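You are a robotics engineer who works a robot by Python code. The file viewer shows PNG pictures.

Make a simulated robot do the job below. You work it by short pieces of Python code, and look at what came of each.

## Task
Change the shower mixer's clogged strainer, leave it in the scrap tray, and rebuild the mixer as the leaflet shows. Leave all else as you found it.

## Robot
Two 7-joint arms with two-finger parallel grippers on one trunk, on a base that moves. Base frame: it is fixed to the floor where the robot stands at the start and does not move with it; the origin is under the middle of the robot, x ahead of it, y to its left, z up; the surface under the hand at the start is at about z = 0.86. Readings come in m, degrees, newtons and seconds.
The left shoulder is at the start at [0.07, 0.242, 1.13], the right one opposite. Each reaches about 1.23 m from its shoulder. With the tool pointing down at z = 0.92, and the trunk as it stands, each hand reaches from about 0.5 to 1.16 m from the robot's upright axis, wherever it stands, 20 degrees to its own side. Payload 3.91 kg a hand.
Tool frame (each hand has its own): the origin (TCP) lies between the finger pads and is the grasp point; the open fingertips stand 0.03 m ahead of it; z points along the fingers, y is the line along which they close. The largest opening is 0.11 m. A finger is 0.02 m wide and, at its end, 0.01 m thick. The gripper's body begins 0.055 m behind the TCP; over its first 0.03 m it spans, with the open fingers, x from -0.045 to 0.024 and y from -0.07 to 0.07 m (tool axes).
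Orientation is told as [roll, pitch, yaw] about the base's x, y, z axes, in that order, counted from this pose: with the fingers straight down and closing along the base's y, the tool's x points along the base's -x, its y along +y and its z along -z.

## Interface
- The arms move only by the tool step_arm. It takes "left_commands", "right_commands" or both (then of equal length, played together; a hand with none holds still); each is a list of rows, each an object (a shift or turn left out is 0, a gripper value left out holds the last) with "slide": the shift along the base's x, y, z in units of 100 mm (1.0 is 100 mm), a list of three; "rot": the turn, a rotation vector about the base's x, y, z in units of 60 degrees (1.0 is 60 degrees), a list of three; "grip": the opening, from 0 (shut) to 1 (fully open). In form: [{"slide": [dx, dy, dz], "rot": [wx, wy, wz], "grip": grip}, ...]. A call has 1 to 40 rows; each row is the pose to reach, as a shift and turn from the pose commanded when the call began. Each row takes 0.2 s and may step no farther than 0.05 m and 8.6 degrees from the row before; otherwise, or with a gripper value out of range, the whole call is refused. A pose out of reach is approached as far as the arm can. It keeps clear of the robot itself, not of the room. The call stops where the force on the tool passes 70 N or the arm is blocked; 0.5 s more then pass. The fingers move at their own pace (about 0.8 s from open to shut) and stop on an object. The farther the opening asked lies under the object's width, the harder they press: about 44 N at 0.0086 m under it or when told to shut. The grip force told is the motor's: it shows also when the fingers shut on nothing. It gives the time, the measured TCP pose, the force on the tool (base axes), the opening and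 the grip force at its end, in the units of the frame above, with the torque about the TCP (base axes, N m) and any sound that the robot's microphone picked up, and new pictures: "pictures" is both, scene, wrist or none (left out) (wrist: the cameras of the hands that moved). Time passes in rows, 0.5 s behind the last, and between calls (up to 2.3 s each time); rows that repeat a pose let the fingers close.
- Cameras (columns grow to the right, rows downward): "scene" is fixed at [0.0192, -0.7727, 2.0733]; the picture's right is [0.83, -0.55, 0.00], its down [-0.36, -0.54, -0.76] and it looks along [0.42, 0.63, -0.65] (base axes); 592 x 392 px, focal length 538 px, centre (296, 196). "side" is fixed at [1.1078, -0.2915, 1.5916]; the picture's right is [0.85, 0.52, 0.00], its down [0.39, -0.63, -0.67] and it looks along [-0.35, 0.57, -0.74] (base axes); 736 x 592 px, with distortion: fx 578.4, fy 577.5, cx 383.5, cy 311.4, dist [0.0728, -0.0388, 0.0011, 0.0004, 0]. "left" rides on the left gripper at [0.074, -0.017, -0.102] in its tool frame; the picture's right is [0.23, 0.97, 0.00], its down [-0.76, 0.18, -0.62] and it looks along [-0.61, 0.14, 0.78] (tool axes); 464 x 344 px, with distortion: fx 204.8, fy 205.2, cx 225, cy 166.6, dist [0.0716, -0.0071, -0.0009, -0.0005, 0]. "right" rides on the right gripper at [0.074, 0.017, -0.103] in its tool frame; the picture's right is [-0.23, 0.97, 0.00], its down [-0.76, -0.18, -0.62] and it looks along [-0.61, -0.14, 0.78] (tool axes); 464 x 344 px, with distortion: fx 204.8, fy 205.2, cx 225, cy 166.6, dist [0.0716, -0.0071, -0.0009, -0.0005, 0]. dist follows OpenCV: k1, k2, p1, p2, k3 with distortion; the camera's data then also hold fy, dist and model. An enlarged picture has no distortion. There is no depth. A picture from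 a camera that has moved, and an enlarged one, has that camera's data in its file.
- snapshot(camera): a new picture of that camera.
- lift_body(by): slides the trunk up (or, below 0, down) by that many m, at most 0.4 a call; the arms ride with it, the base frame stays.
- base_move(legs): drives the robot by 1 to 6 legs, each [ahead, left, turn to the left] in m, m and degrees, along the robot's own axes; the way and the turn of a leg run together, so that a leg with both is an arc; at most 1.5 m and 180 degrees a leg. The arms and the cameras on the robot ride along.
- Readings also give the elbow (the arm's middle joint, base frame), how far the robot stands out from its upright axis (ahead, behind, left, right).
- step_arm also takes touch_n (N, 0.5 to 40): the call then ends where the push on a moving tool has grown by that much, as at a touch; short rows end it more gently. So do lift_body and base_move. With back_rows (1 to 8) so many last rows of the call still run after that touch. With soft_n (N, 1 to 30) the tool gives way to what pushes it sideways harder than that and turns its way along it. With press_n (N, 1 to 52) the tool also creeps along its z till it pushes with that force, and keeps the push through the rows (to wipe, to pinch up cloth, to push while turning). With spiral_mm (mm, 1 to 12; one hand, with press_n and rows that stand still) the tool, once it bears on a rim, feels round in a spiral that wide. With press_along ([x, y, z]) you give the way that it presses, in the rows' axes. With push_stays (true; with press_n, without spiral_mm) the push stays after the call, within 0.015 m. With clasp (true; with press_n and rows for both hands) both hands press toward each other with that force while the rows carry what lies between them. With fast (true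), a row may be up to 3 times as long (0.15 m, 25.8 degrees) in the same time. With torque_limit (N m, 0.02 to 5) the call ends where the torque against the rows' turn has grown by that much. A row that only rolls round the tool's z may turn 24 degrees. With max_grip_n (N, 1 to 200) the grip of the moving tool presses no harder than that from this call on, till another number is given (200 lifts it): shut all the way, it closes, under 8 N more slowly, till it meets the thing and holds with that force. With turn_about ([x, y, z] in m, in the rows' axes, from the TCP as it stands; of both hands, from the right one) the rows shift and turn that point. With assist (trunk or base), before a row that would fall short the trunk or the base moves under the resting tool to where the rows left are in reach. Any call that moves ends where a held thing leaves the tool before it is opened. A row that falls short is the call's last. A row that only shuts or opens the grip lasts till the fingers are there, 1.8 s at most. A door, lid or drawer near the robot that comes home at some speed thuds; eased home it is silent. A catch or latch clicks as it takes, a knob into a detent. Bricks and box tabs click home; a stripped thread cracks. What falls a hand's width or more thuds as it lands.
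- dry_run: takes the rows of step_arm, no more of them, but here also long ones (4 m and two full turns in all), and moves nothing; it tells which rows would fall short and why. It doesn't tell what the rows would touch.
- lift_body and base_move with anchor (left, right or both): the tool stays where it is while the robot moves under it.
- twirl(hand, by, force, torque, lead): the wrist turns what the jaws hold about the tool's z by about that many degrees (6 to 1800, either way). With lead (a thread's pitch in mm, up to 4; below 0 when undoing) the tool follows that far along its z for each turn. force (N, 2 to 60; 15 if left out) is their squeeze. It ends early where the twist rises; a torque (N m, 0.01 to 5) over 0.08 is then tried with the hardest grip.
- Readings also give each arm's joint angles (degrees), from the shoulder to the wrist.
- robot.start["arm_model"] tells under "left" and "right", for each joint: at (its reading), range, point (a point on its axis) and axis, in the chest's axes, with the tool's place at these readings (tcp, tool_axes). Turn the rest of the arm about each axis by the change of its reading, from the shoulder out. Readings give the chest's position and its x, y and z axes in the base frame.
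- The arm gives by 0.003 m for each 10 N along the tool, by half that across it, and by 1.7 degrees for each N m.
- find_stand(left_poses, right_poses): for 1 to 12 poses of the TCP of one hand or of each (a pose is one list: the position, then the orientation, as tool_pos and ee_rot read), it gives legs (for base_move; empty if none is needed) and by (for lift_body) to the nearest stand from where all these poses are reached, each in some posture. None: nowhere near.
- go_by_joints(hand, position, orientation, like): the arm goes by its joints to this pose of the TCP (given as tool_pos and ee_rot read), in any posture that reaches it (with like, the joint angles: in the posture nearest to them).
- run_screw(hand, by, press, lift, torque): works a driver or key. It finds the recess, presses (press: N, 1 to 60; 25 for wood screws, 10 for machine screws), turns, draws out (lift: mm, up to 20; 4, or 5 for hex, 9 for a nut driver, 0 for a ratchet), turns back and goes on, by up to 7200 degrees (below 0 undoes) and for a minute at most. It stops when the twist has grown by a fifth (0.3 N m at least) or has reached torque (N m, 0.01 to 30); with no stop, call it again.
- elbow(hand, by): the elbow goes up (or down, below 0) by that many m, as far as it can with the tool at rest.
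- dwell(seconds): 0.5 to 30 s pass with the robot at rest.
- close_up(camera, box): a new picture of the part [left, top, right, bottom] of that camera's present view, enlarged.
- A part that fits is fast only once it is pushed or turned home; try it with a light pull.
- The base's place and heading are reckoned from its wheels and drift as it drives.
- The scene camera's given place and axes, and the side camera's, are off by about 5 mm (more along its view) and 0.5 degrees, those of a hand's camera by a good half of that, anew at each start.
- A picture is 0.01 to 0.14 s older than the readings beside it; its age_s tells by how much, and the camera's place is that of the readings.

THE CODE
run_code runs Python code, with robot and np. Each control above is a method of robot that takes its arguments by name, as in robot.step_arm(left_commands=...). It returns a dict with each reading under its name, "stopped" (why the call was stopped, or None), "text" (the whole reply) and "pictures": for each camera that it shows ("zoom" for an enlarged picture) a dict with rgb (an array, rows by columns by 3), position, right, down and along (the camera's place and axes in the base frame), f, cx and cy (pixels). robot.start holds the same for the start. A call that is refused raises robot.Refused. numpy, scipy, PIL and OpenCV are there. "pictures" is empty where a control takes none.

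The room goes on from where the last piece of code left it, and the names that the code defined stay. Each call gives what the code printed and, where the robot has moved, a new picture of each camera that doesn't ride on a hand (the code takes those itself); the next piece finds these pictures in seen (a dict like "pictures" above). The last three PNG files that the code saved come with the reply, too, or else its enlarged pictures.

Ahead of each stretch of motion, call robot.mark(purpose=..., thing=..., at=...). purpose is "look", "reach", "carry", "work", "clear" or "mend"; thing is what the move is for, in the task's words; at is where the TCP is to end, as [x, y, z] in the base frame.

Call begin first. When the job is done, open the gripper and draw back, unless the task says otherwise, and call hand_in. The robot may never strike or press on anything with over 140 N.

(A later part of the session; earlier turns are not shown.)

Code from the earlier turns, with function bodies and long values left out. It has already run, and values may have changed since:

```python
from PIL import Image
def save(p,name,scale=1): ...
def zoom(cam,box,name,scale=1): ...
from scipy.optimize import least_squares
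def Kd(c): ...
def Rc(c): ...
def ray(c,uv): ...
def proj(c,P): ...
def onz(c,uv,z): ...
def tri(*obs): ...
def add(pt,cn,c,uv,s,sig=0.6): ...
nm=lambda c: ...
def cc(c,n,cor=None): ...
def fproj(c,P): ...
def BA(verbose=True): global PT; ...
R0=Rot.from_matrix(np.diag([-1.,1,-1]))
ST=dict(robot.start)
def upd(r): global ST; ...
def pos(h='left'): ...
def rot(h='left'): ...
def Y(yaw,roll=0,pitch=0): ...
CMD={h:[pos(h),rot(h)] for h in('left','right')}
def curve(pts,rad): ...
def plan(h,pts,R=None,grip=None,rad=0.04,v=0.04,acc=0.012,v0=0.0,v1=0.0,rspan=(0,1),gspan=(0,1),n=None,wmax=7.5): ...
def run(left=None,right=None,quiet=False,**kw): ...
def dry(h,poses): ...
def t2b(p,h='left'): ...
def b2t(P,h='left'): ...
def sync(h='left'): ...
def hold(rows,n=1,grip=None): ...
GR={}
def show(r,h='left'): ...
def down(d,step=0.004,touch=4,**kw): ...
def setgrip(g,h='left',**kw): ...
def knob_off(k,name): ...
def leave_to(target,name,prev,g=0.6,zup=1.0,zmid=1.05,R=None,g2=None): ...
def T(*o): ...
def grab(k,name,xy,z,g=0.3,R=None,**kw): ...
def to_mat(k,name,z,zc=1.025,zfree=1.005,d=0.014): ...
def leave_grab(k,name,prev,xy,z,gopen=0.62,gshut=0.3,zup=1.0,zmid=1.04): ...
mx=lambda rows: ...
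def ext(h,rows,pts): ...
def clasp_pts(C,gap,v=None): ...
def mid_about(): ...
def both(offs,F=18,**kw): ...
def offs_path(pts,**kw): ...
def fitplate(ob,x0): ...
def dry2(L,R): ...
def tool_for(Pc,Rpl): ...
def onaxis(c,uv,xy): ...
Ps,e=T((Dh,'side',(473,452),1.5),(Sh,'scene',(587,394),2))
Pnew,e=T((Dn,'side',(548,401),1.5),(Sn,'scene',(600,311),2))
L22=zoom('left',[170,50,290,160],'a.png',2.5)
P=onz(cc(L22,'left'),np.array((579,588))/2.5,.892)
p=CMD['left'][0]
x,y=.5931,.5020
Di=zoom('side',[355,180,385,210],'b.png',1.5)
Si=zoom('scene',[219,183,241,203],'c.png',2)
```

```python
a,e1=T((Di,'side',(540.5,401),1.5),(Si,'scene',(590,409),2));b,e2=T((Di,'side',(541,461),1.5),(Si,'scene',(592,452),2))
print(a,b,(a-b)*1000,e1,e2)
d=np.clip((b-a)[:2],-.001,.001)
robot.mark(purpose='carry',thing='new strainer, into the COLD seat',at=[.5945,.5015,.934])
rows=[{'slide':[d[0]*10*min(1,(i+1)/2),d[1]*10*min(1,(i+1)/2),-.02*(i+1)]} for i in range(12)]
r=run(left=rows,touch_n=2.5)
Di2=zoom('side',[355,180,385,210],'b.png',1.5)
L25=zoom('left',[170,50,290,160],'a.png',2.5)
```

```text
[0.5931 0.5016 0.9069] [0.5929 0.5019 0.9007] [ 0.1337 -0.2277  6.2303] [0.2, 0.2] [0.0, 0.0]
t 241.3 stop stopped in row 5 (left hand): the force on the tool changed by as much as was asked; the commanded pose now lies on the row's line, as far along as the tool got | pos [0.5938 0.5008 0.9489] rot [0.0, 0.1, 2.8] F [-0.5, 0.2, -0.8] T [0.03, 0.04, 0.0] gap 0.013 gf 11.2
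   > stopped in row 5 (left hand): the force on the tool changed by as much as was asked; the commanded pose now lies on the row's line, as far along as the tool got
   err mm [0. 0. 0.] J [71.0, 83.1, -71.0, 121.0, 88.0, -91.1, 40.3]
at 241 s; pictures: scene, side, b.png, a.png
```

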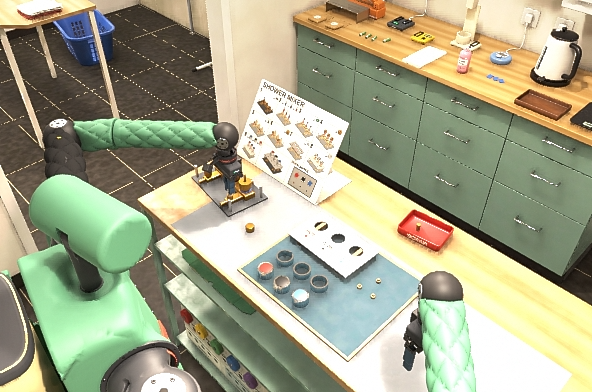

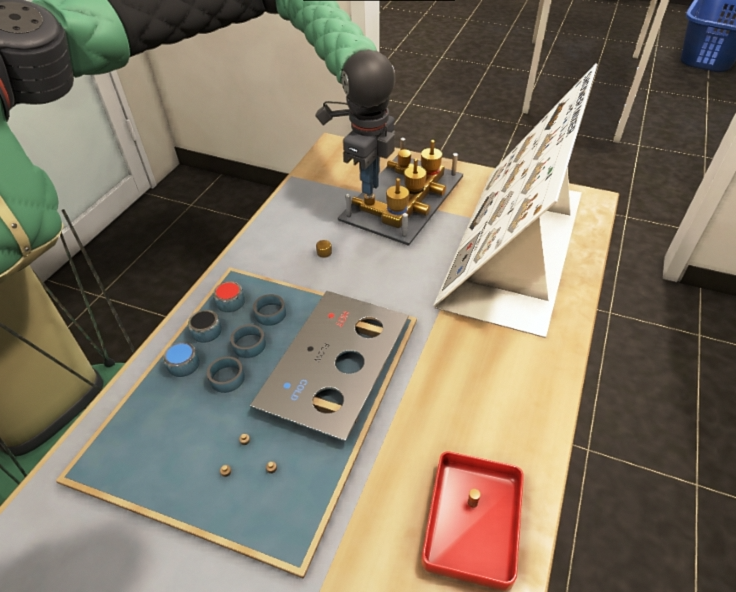

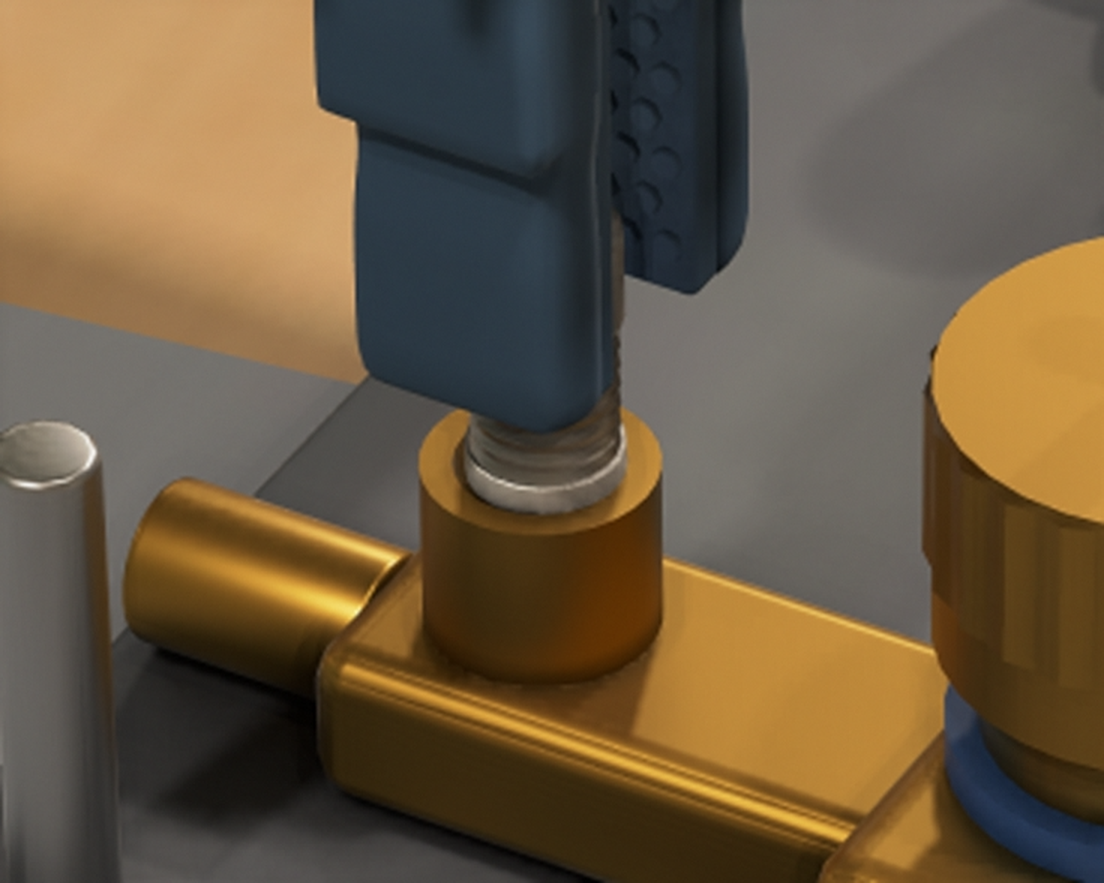

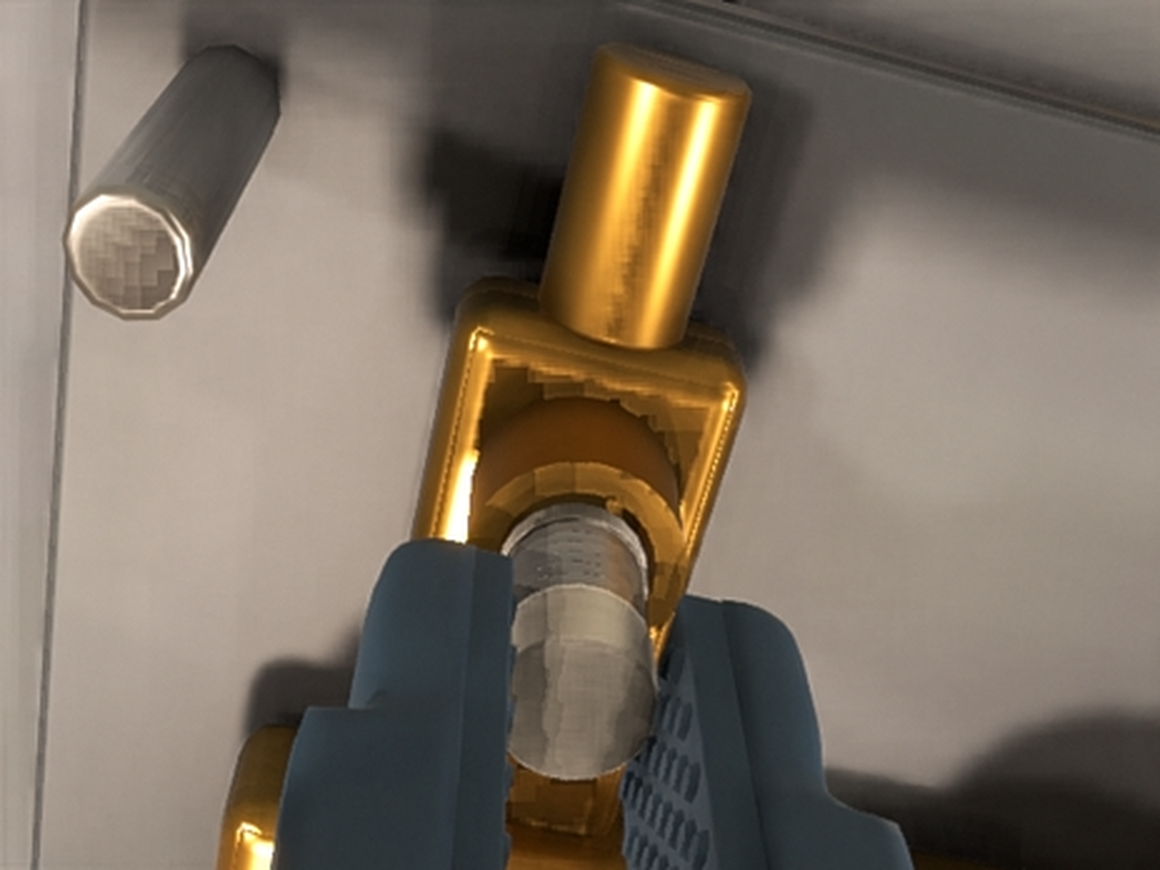

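```python
Si2=zoom('scene',[219,183,241,203],'c.png',2)
z=zoom('left',[205,90,255,135],'a.png',2)
```

```text
at 241 s; pictures: c.png, a.png
```

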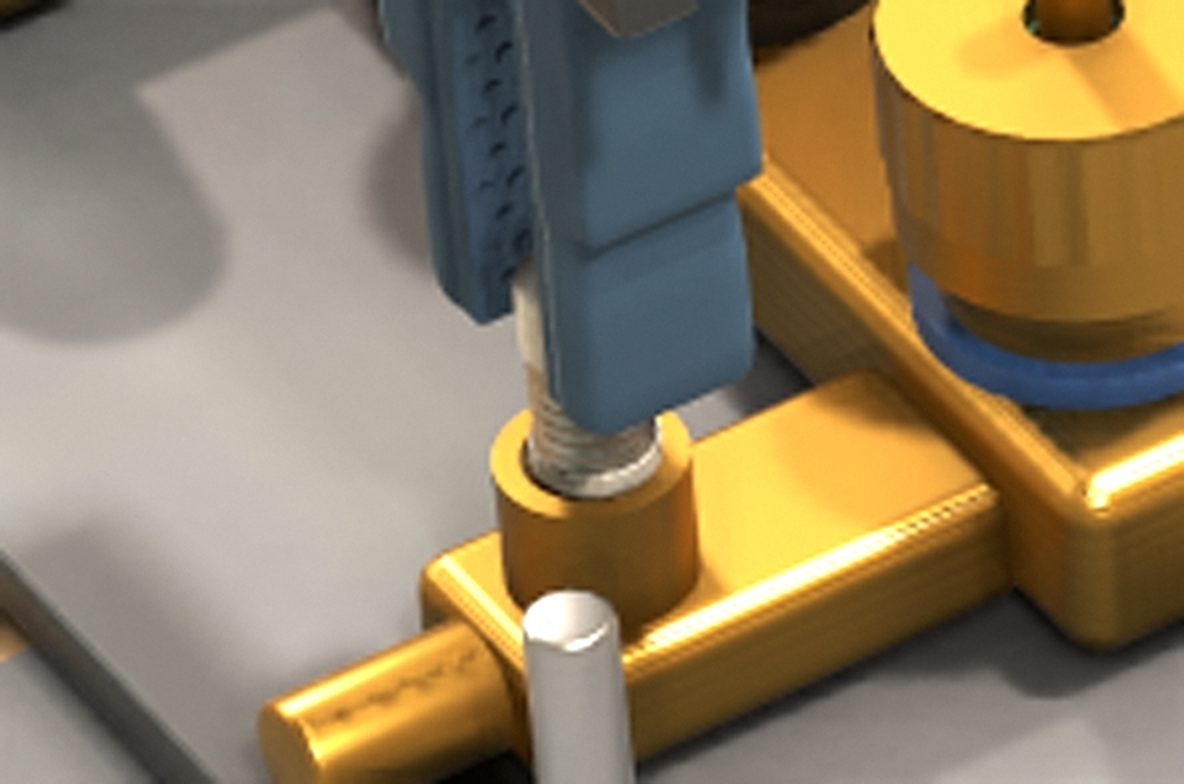

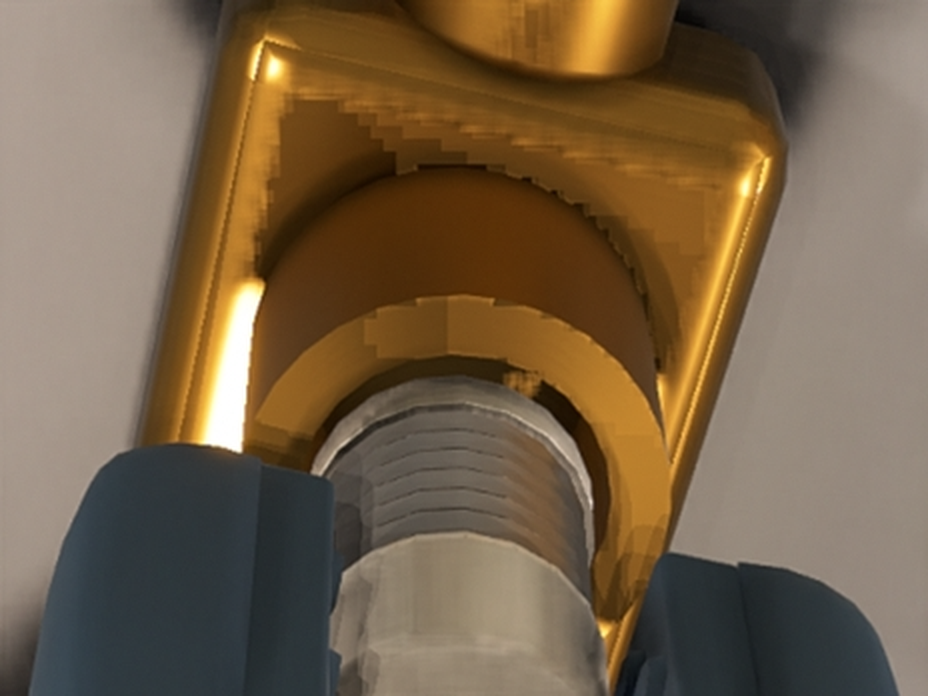

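```python
robot.mark(purpose='carry',thing='new strainer, into the COLD seat',at=[.5932,.501,.934])
rows=[{'slide':[-.007,.001,.002]},{'slide':[-.007,.001,-.005]}]+[{'slide':[-.007,.001,-.005-.02*(i+1)]} for i in range(9)]
r=run(left=rows,touch_n=3.5)
Di2=zoom('side',[355,180,385,210],'b.png',1.5)
z=zoom('left',[205,90,255,135],'a.png',2)
```

```text
t 244.2 stop stopped in row 11 (left hand): the force on the tool changed by as much as was asked; the commanded pose now lies on the row's line, as far along as the tool got | pos [0.5945 0.5021 0.9329] rot [0.0, 0.1, 2.8] F [0.5, 0.0, 0.3] T [-0.03, 0.01, 0.03] gap 0.013 gf 11.9
   > stopped in row 11 (left hand): the force on the tool changed by as much as was asked; the commanded pose now lies on the row's line, as far along as the tool got
   err mm [0. 0. 0.] J [69.7, 83.2, -71.4, 121.0, 87.0, -89.7, 40.2]
at 244 s; pictures: scene, side, b.png, a.png
```

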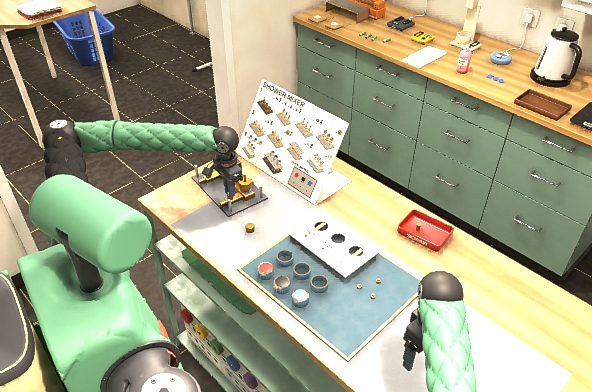

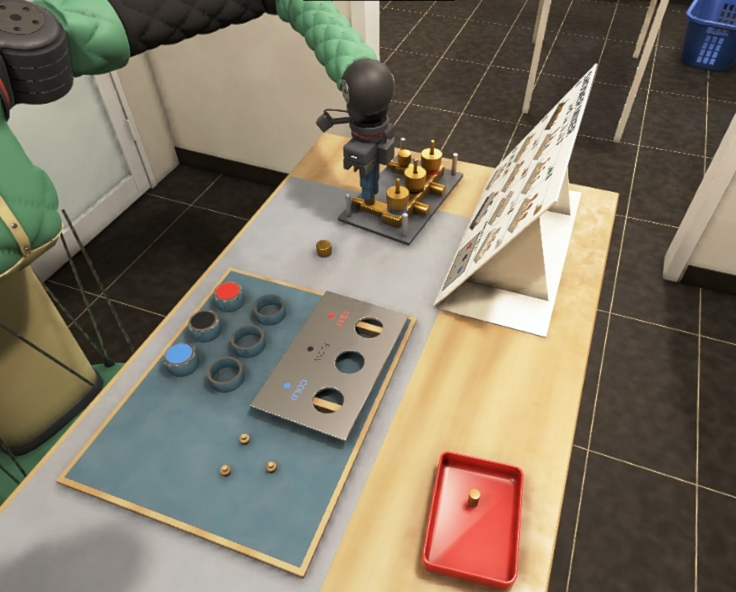

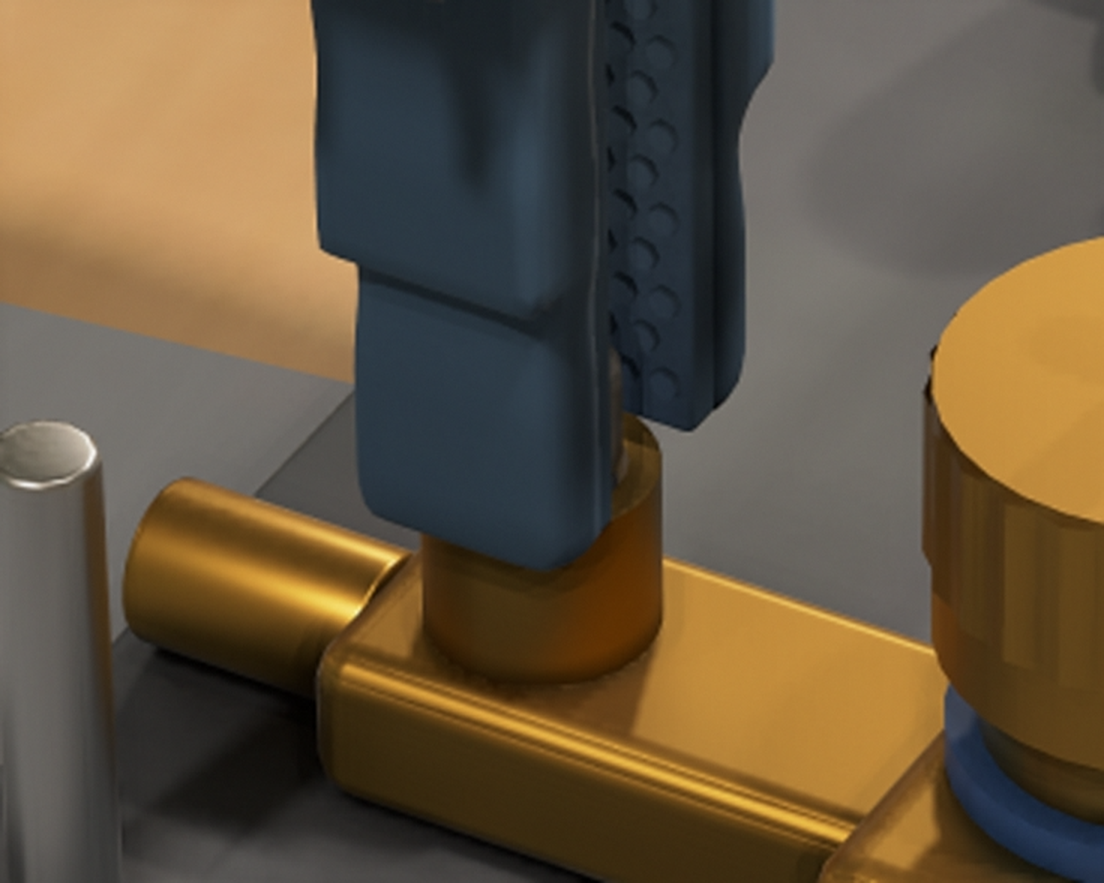

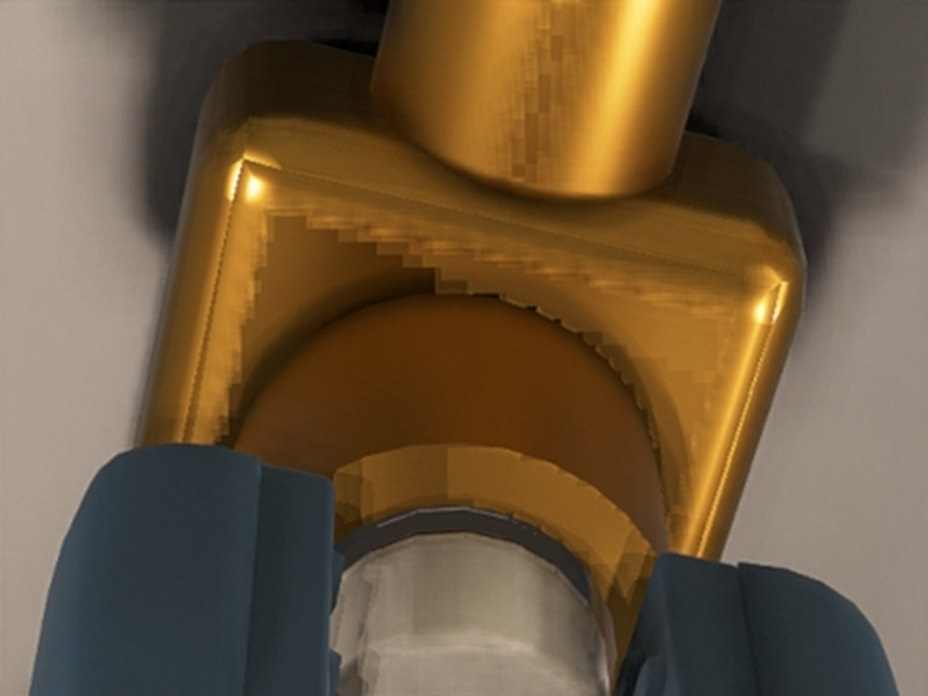

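```python
Dj=zoom('side',[305,232,345,265],'b.png',1.5)
robot.mark(purpose='clear',thing='new strainer',at=list(pos()))
setgrip(0.25,quiet=True)
p=CMD['left'][0];x,y=.5815,.3535
robot.mark(purpose='reach',thing='COLD strainer cap',at=[x,y,.93])
r=run(left=plan('left',[[p[0],p[1],1.0],[x,y,.99],[x,y,.93]],Y(93),grip=0.38,gspan=(.3,.7),rspan=(.2,.95),v=.03,acc=.01,rad=[.035,.04]))
L26=zoom('left',[170,50,290,160],'a.png',2.5)
Dk=zoom('side',[355,180,385,210],'c.png',1.5)
```

```text
t 250.0 stop None | pos [0.5804 0.354  0.9304] rot [0.1, -0.3, 92.8] F [-0.2, 0.8, -0.9] T [0.01, 0.01, -0.01] gap 0.0419 gf 0.1
   err mm [-1.1  0.5  0.4] J [68.7, 71.8, -70.2, 129.1, 84.3, -93.8, 148.8]
at 250 s; pictures: scene, side, b.png, a.png, c.png
```

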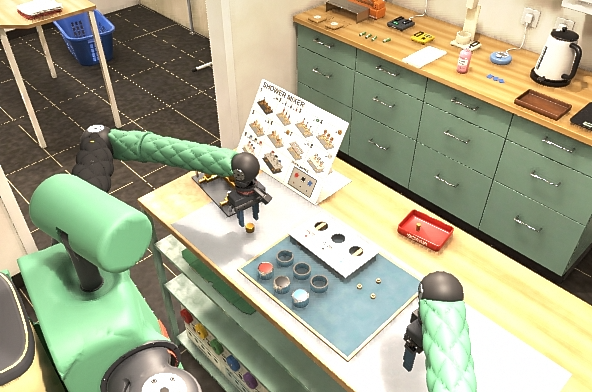

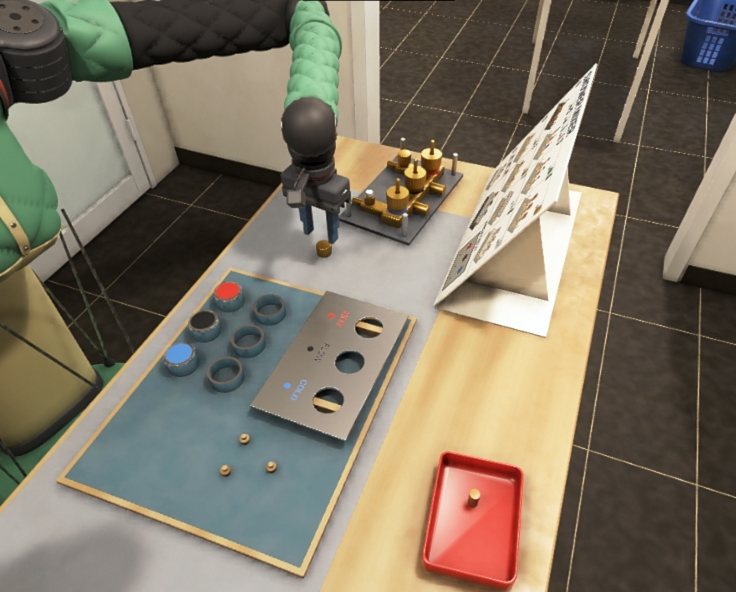

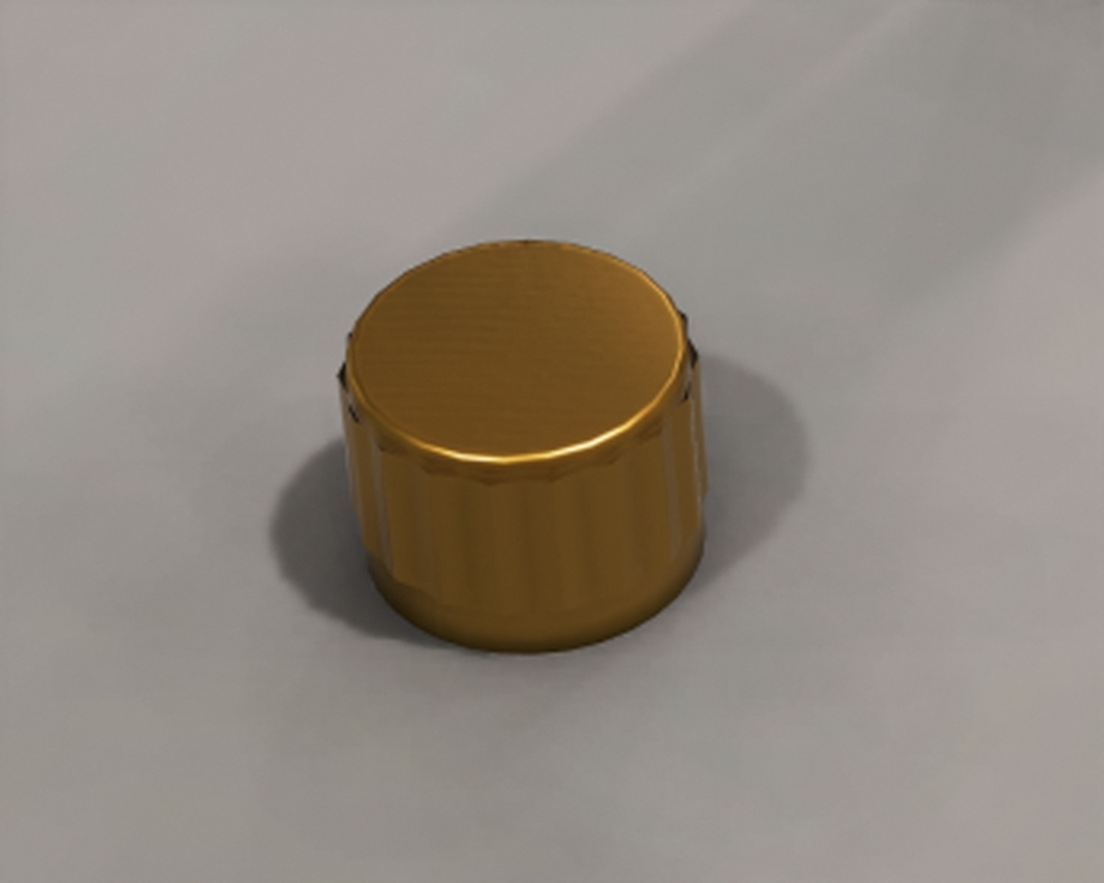

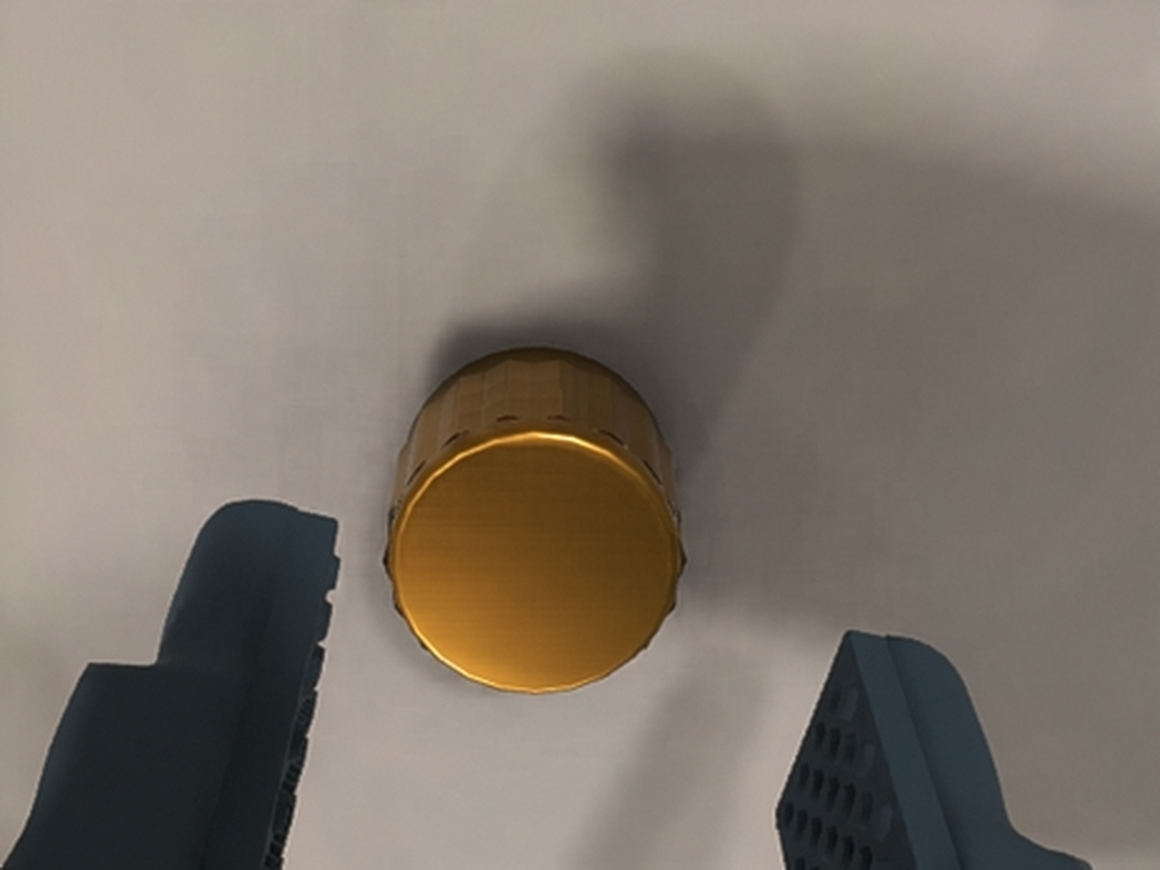

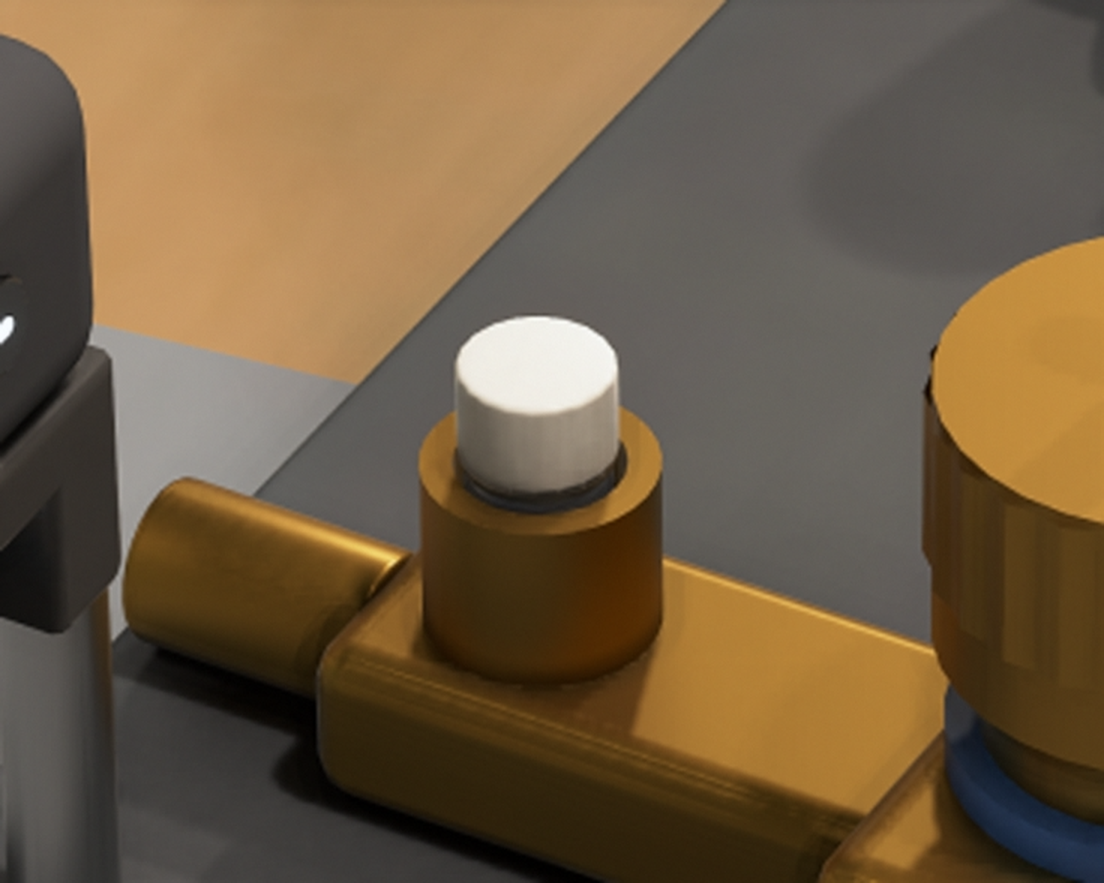

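```python
print('new strainer top',onaxis(cc(Dk,'side'),np.array((537,365))/1.5,Ps[:2]),'old',Ps)
P1=onz(cc(L26,'left'),np.array((535,564))/2.5,.882);P2=onz(cc(Dj,'side'),np.array((517,349))/1.5,.882);print(P1,P2)
CMD['left'][0]=CMD['left'][0]+[-.0005,.0003,0]
r=grab('cap2','COLD strainer cap',(P1[:2]+P2[:2])/2,.8958,g=0.0,R=Y(93),max_grip_n=30)
L27=zoom('left',[170,50,290,160],'a.png',2.5)
assert r['left_finger_gap']>.025
p=CMD['left'][0];x,y=.5930,.5018
robot.mark(purpose='carry',thing='COLD strainer cap, onto its neck',at=[x,y,.951])
r=run(left=plan('left',[[p[0],p[1],.99],[x,y,.995],[x,y,.951]],Y(100),v=.03,acc=.008,rad=[.04,.03]))
Dl=zoom('side',[355,175,385,205],'b.png',1.5)
Sl=zoom('scene',[219,180,241,200],'c.png',2)
```

```text
new strainer top [0.5928 0.5017 0.9107] old [0.593  0.5018 0.9105]
[0.5841 0.3518 0.882 ] [0.5863 0.3521 0.882 ]
t 252.2 stop None | pos [0.5839 0.3522 0.8965] rot [0.3, -0.3, 92.7] F [0.0, 0.0, -0.7] T [-0.01, 0.01, 0.01] gap 0.0272 gf 26.5
   err mm [-1.3116  0.2853  0.7   ] J [66.2, 71.1, -71.3, 128.2, 81.4, -91.7, 148.5]
t 255.8 stop None | pos [0.5927 0.5013 0.9515] rot [0.1, -0.2, 99.9] F [0.3, 0.5, 0.1] T [0.0, -0.02, -0.02] gap 0.0272 gf 26.4
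   err mm [-0.3 -0.5  0.5] J [67.8, 83.2, -67.2, 121.4, 87.9, -91.9, 137.5]
at 256 s; pictures: scene, side, a.png, b.png, c.png
```

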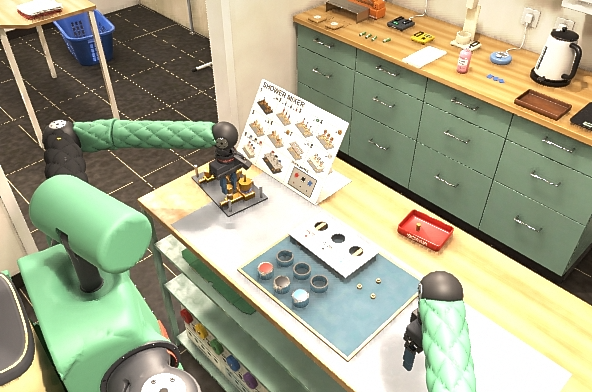

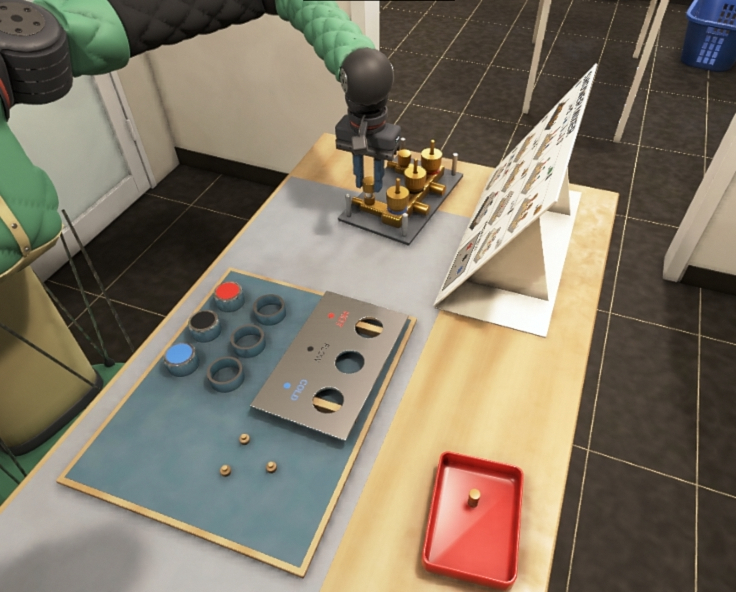

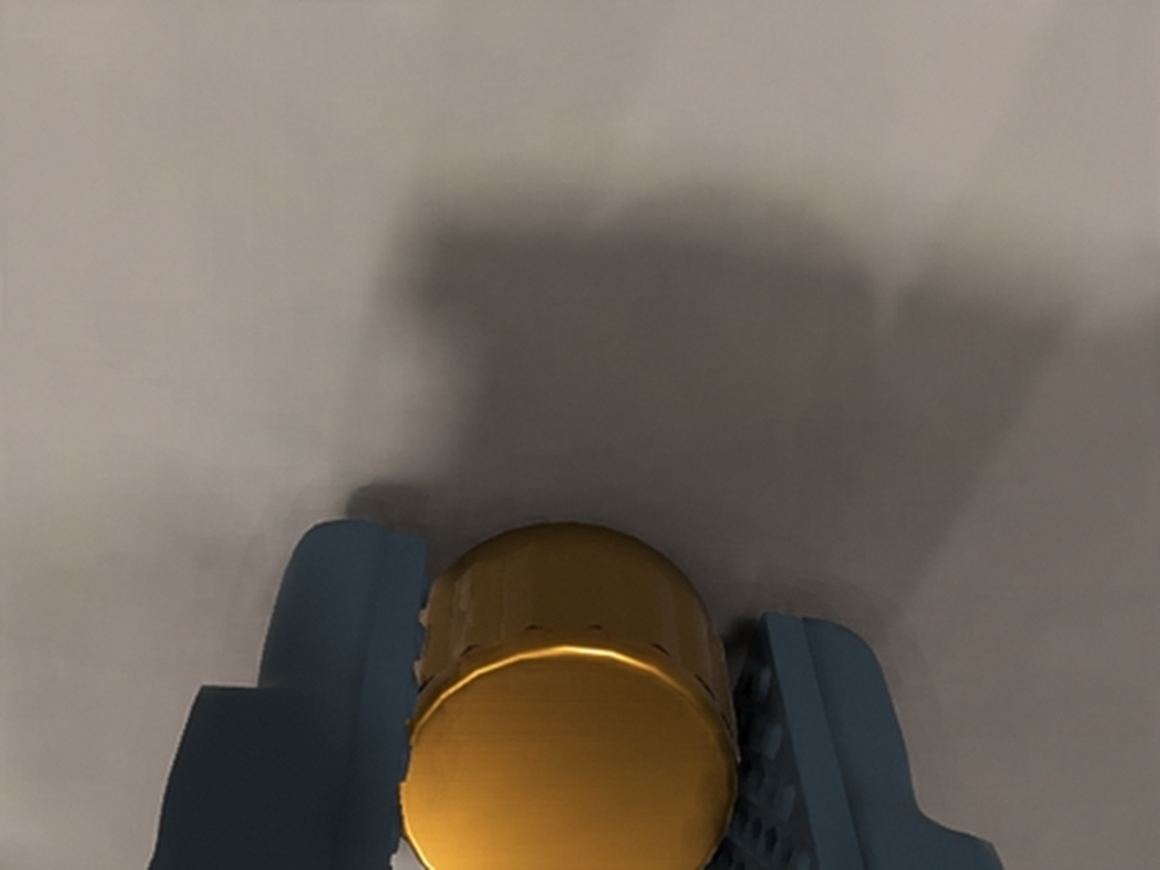

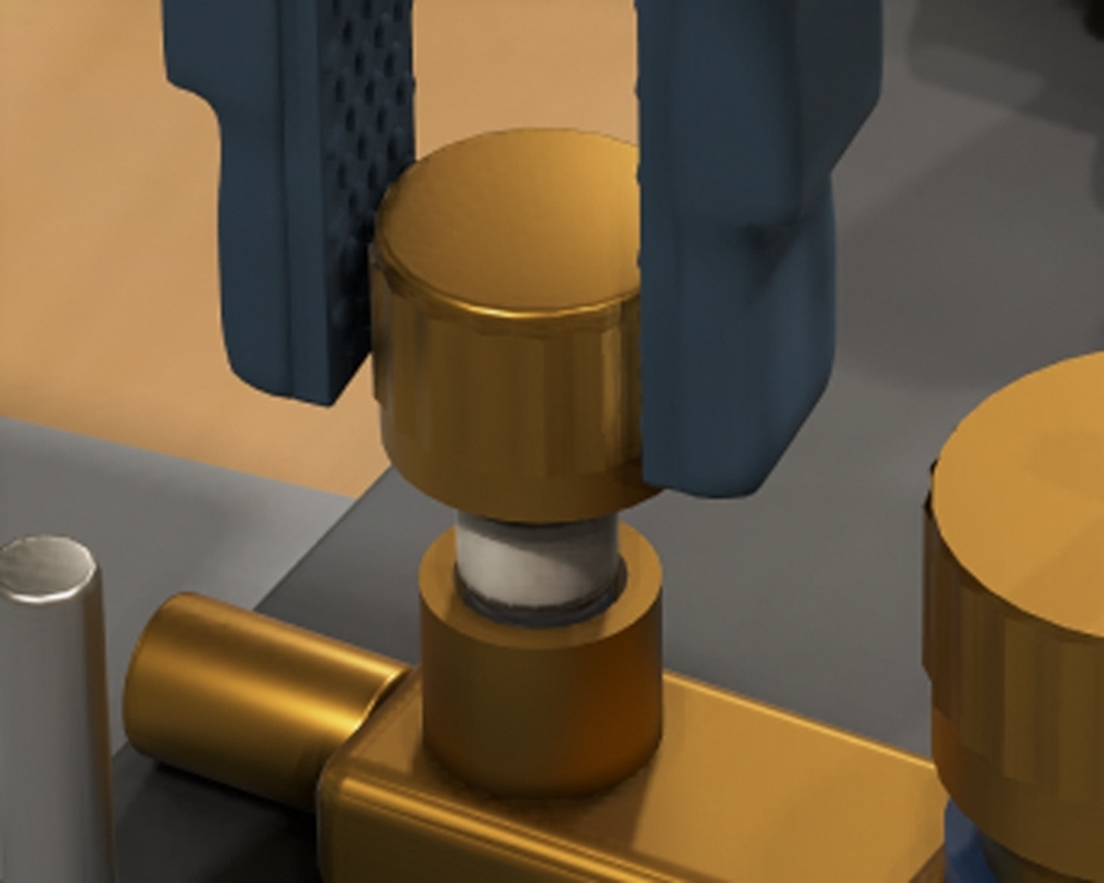

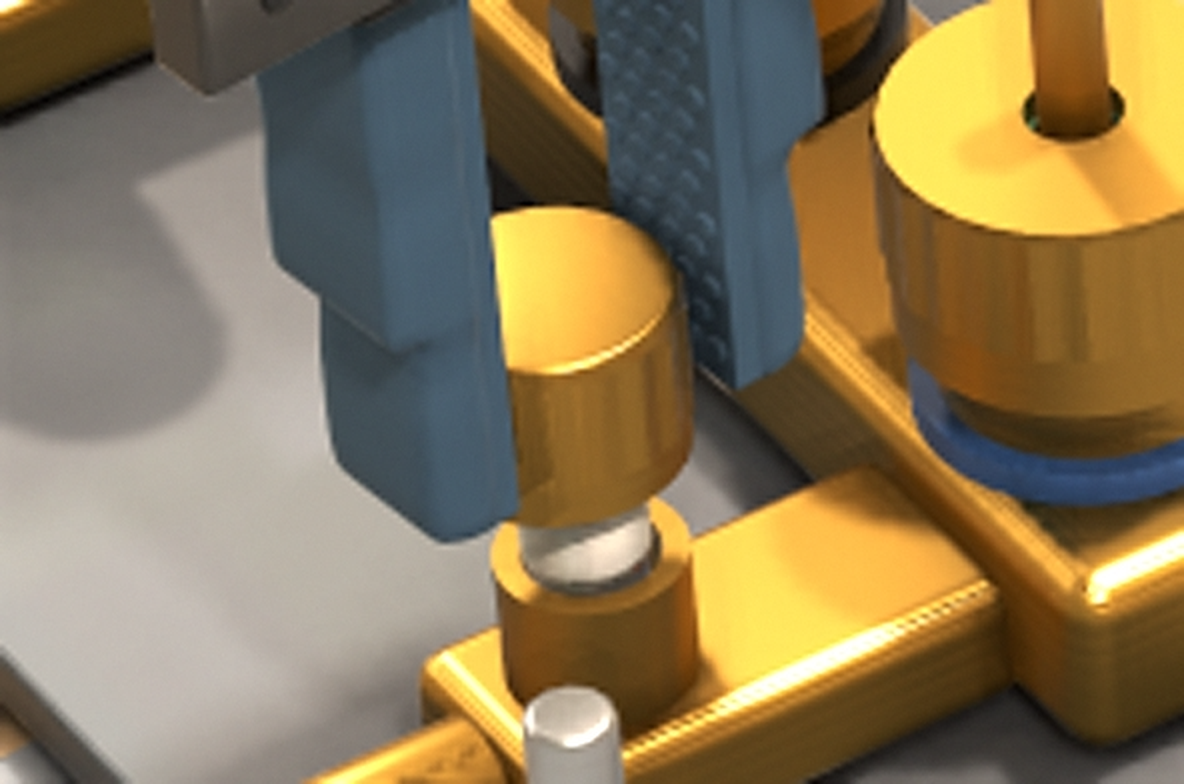

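```python
from PIL import ImageDraw
def overlay(c,n,circles,name,scale):
    im=Image.fromarray(c['rgb']);im=im.resize((int(im.width*scale),int(im.height*scale)),Image.LANCZOS);d=ImageDraw.Draw(im);k=cc(c,n)
    for P,r_,col in circles:
        for t in np.linspace(0,2*np.pi,48,endpoint=False):
            u,v=fproj(k,np.array(P)+r_*np.array([np.cos(t),np.sin(t),0]))*scale;d.ellipse([u-1.5,v-1.5,u+1.5,v+1.5],fill=col)
    im.save(name)
N=np.array([.5930,.5018])
zt=.9515-.0143
cs=[([*N,.9003],.0104,'lime'),([*N,zt],.0132,'red'),([*N,zt-.0212],.0135,'cyan')]
overlay(Dl,'side',cs,'a.png',1.5);overlay(Sl,'scene',cs,'b.png',2)
```

```text
at 256 s; pictures: a.png, b.png
```

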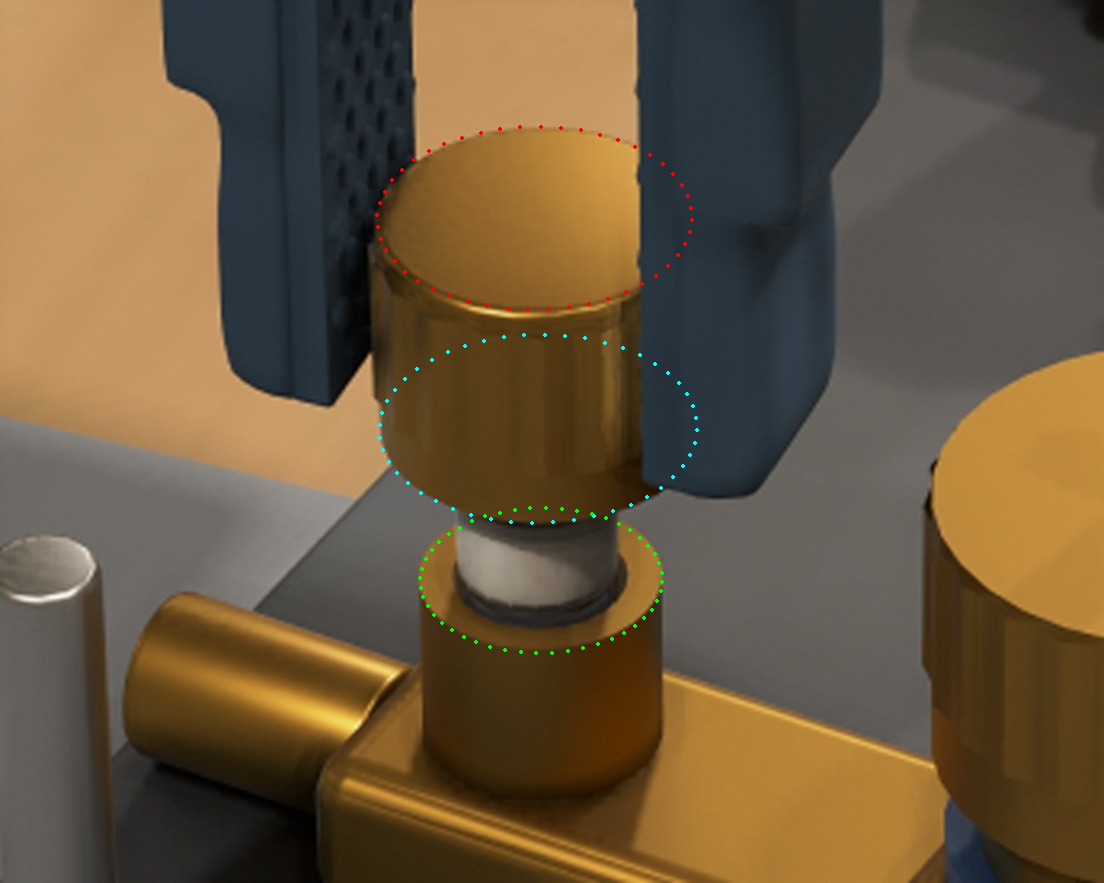

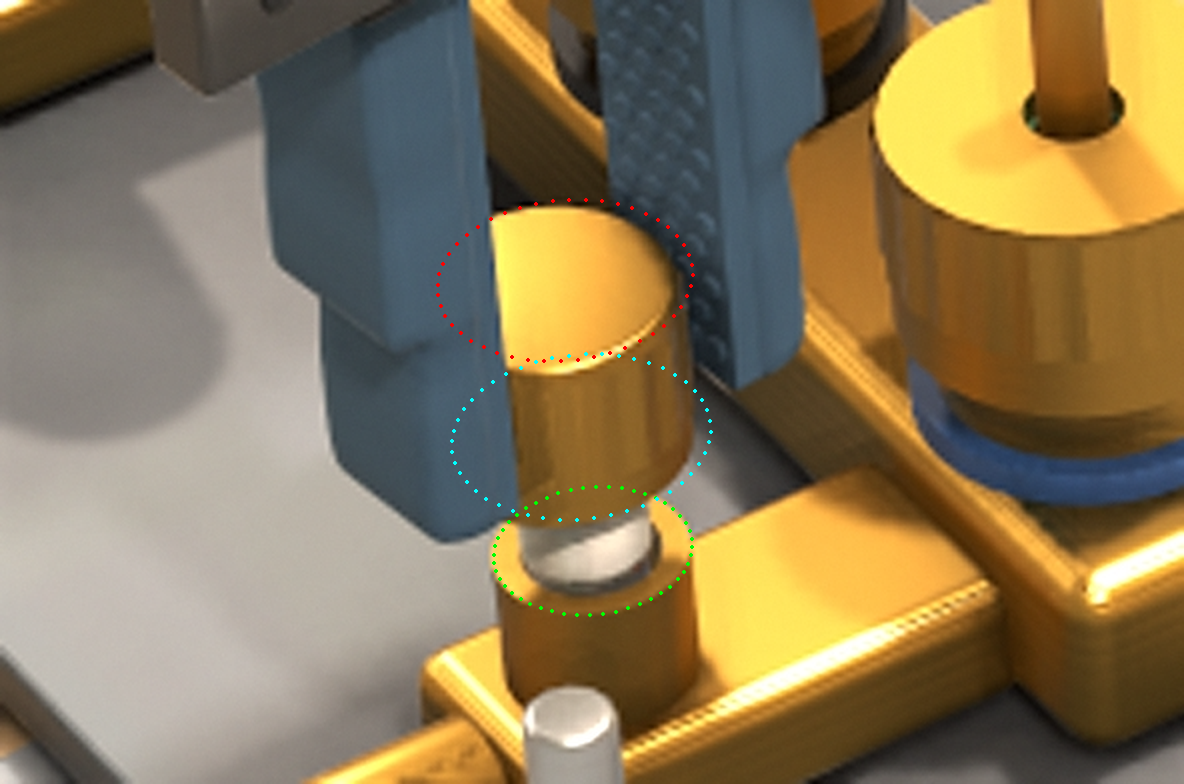

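```python
def fitcirc(c,n,pts,s,z,r_=None):
    P=np.array([onz(cc(c,n),np.array(p)/s,z)[:2] for p in pts])
    f=lambda x:np.linalg.norm(P-x[:2],axis=1)-(x[2] if r_ is None else r_)
    o=least_squares(f,[*P.mean(0),.013],x_scale=1e-3);return o.x,np.round(o.fun*1000,2)
x_,e=fitcirc(L27,'left',[(570,648),(470,676),(420,725),(403,795),(425,866),(660,675),(720,735),(736,790),(708,862)],2.5,.8815);print(x_,e)
print('in hand',(GR['cap2']['R']*R0).inv().apply(np.r_[x_[:2],.8815]-GR['cap2']['p']))
d=np.array([.0009,-.0013])
robot.mark(purpose='carry',thing='COLD strainer cap, onto its neck',at=[.5936,.50,.933])
zs=[.003,.007,.011,.013,.015,.017,.019,.021,.023,.025]
rows=[{'slide':[d[0]*10,d[1]*10,-z*10]} for z in zs]
r=run(left=rows,touch_n=3)
Dl=zoom('side',[355,175,385,205],'b.png',1.5)
Sl=zoom('scene',[219,180,241,200],'c.png',2)
zt=pos()[2]-.0152
cs=[([*N,zt],.0132,'red'),([*N,zt-.0212],.0135,'cyan')]
overlay(Dl,'side',cs,'b.png',1.5);overlay(Sl,'scene',cs,'c.png',2)
```

```text
[0.5841 0.3545 0.0132] [ 0.2   0.08 -0.02 -0.24  0.15 -0.15 -0.13  0.13 -0.02]
in hand [-0.0022 -0.0004  0.015 ]
t 257.6 stop stopped in row 6 (left hand): the force on the tool changed by as much as was asked; the commanded pose now lies on the row's line, as far along as the tool got | pos [0.5943 0.4996 0.9378] rot [0.2, -0.2, 99.9] F [0.0, -0.3, -0.6] T [0.02, -0.03, -0.01] gap 0.0272 gf 26.9
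   > stopped in row 6 (left hand): the force on the tool changed by as much as was asked; the commanded pose now lies on the row's line, as far along as the tool got
   err mm [0. 0. 0.] J [66.8, 82.8, -67.6, 121.1, 87.0, -90.8, 137.6]
at 258 s; pictures: scene, side, b.png, c.png
```

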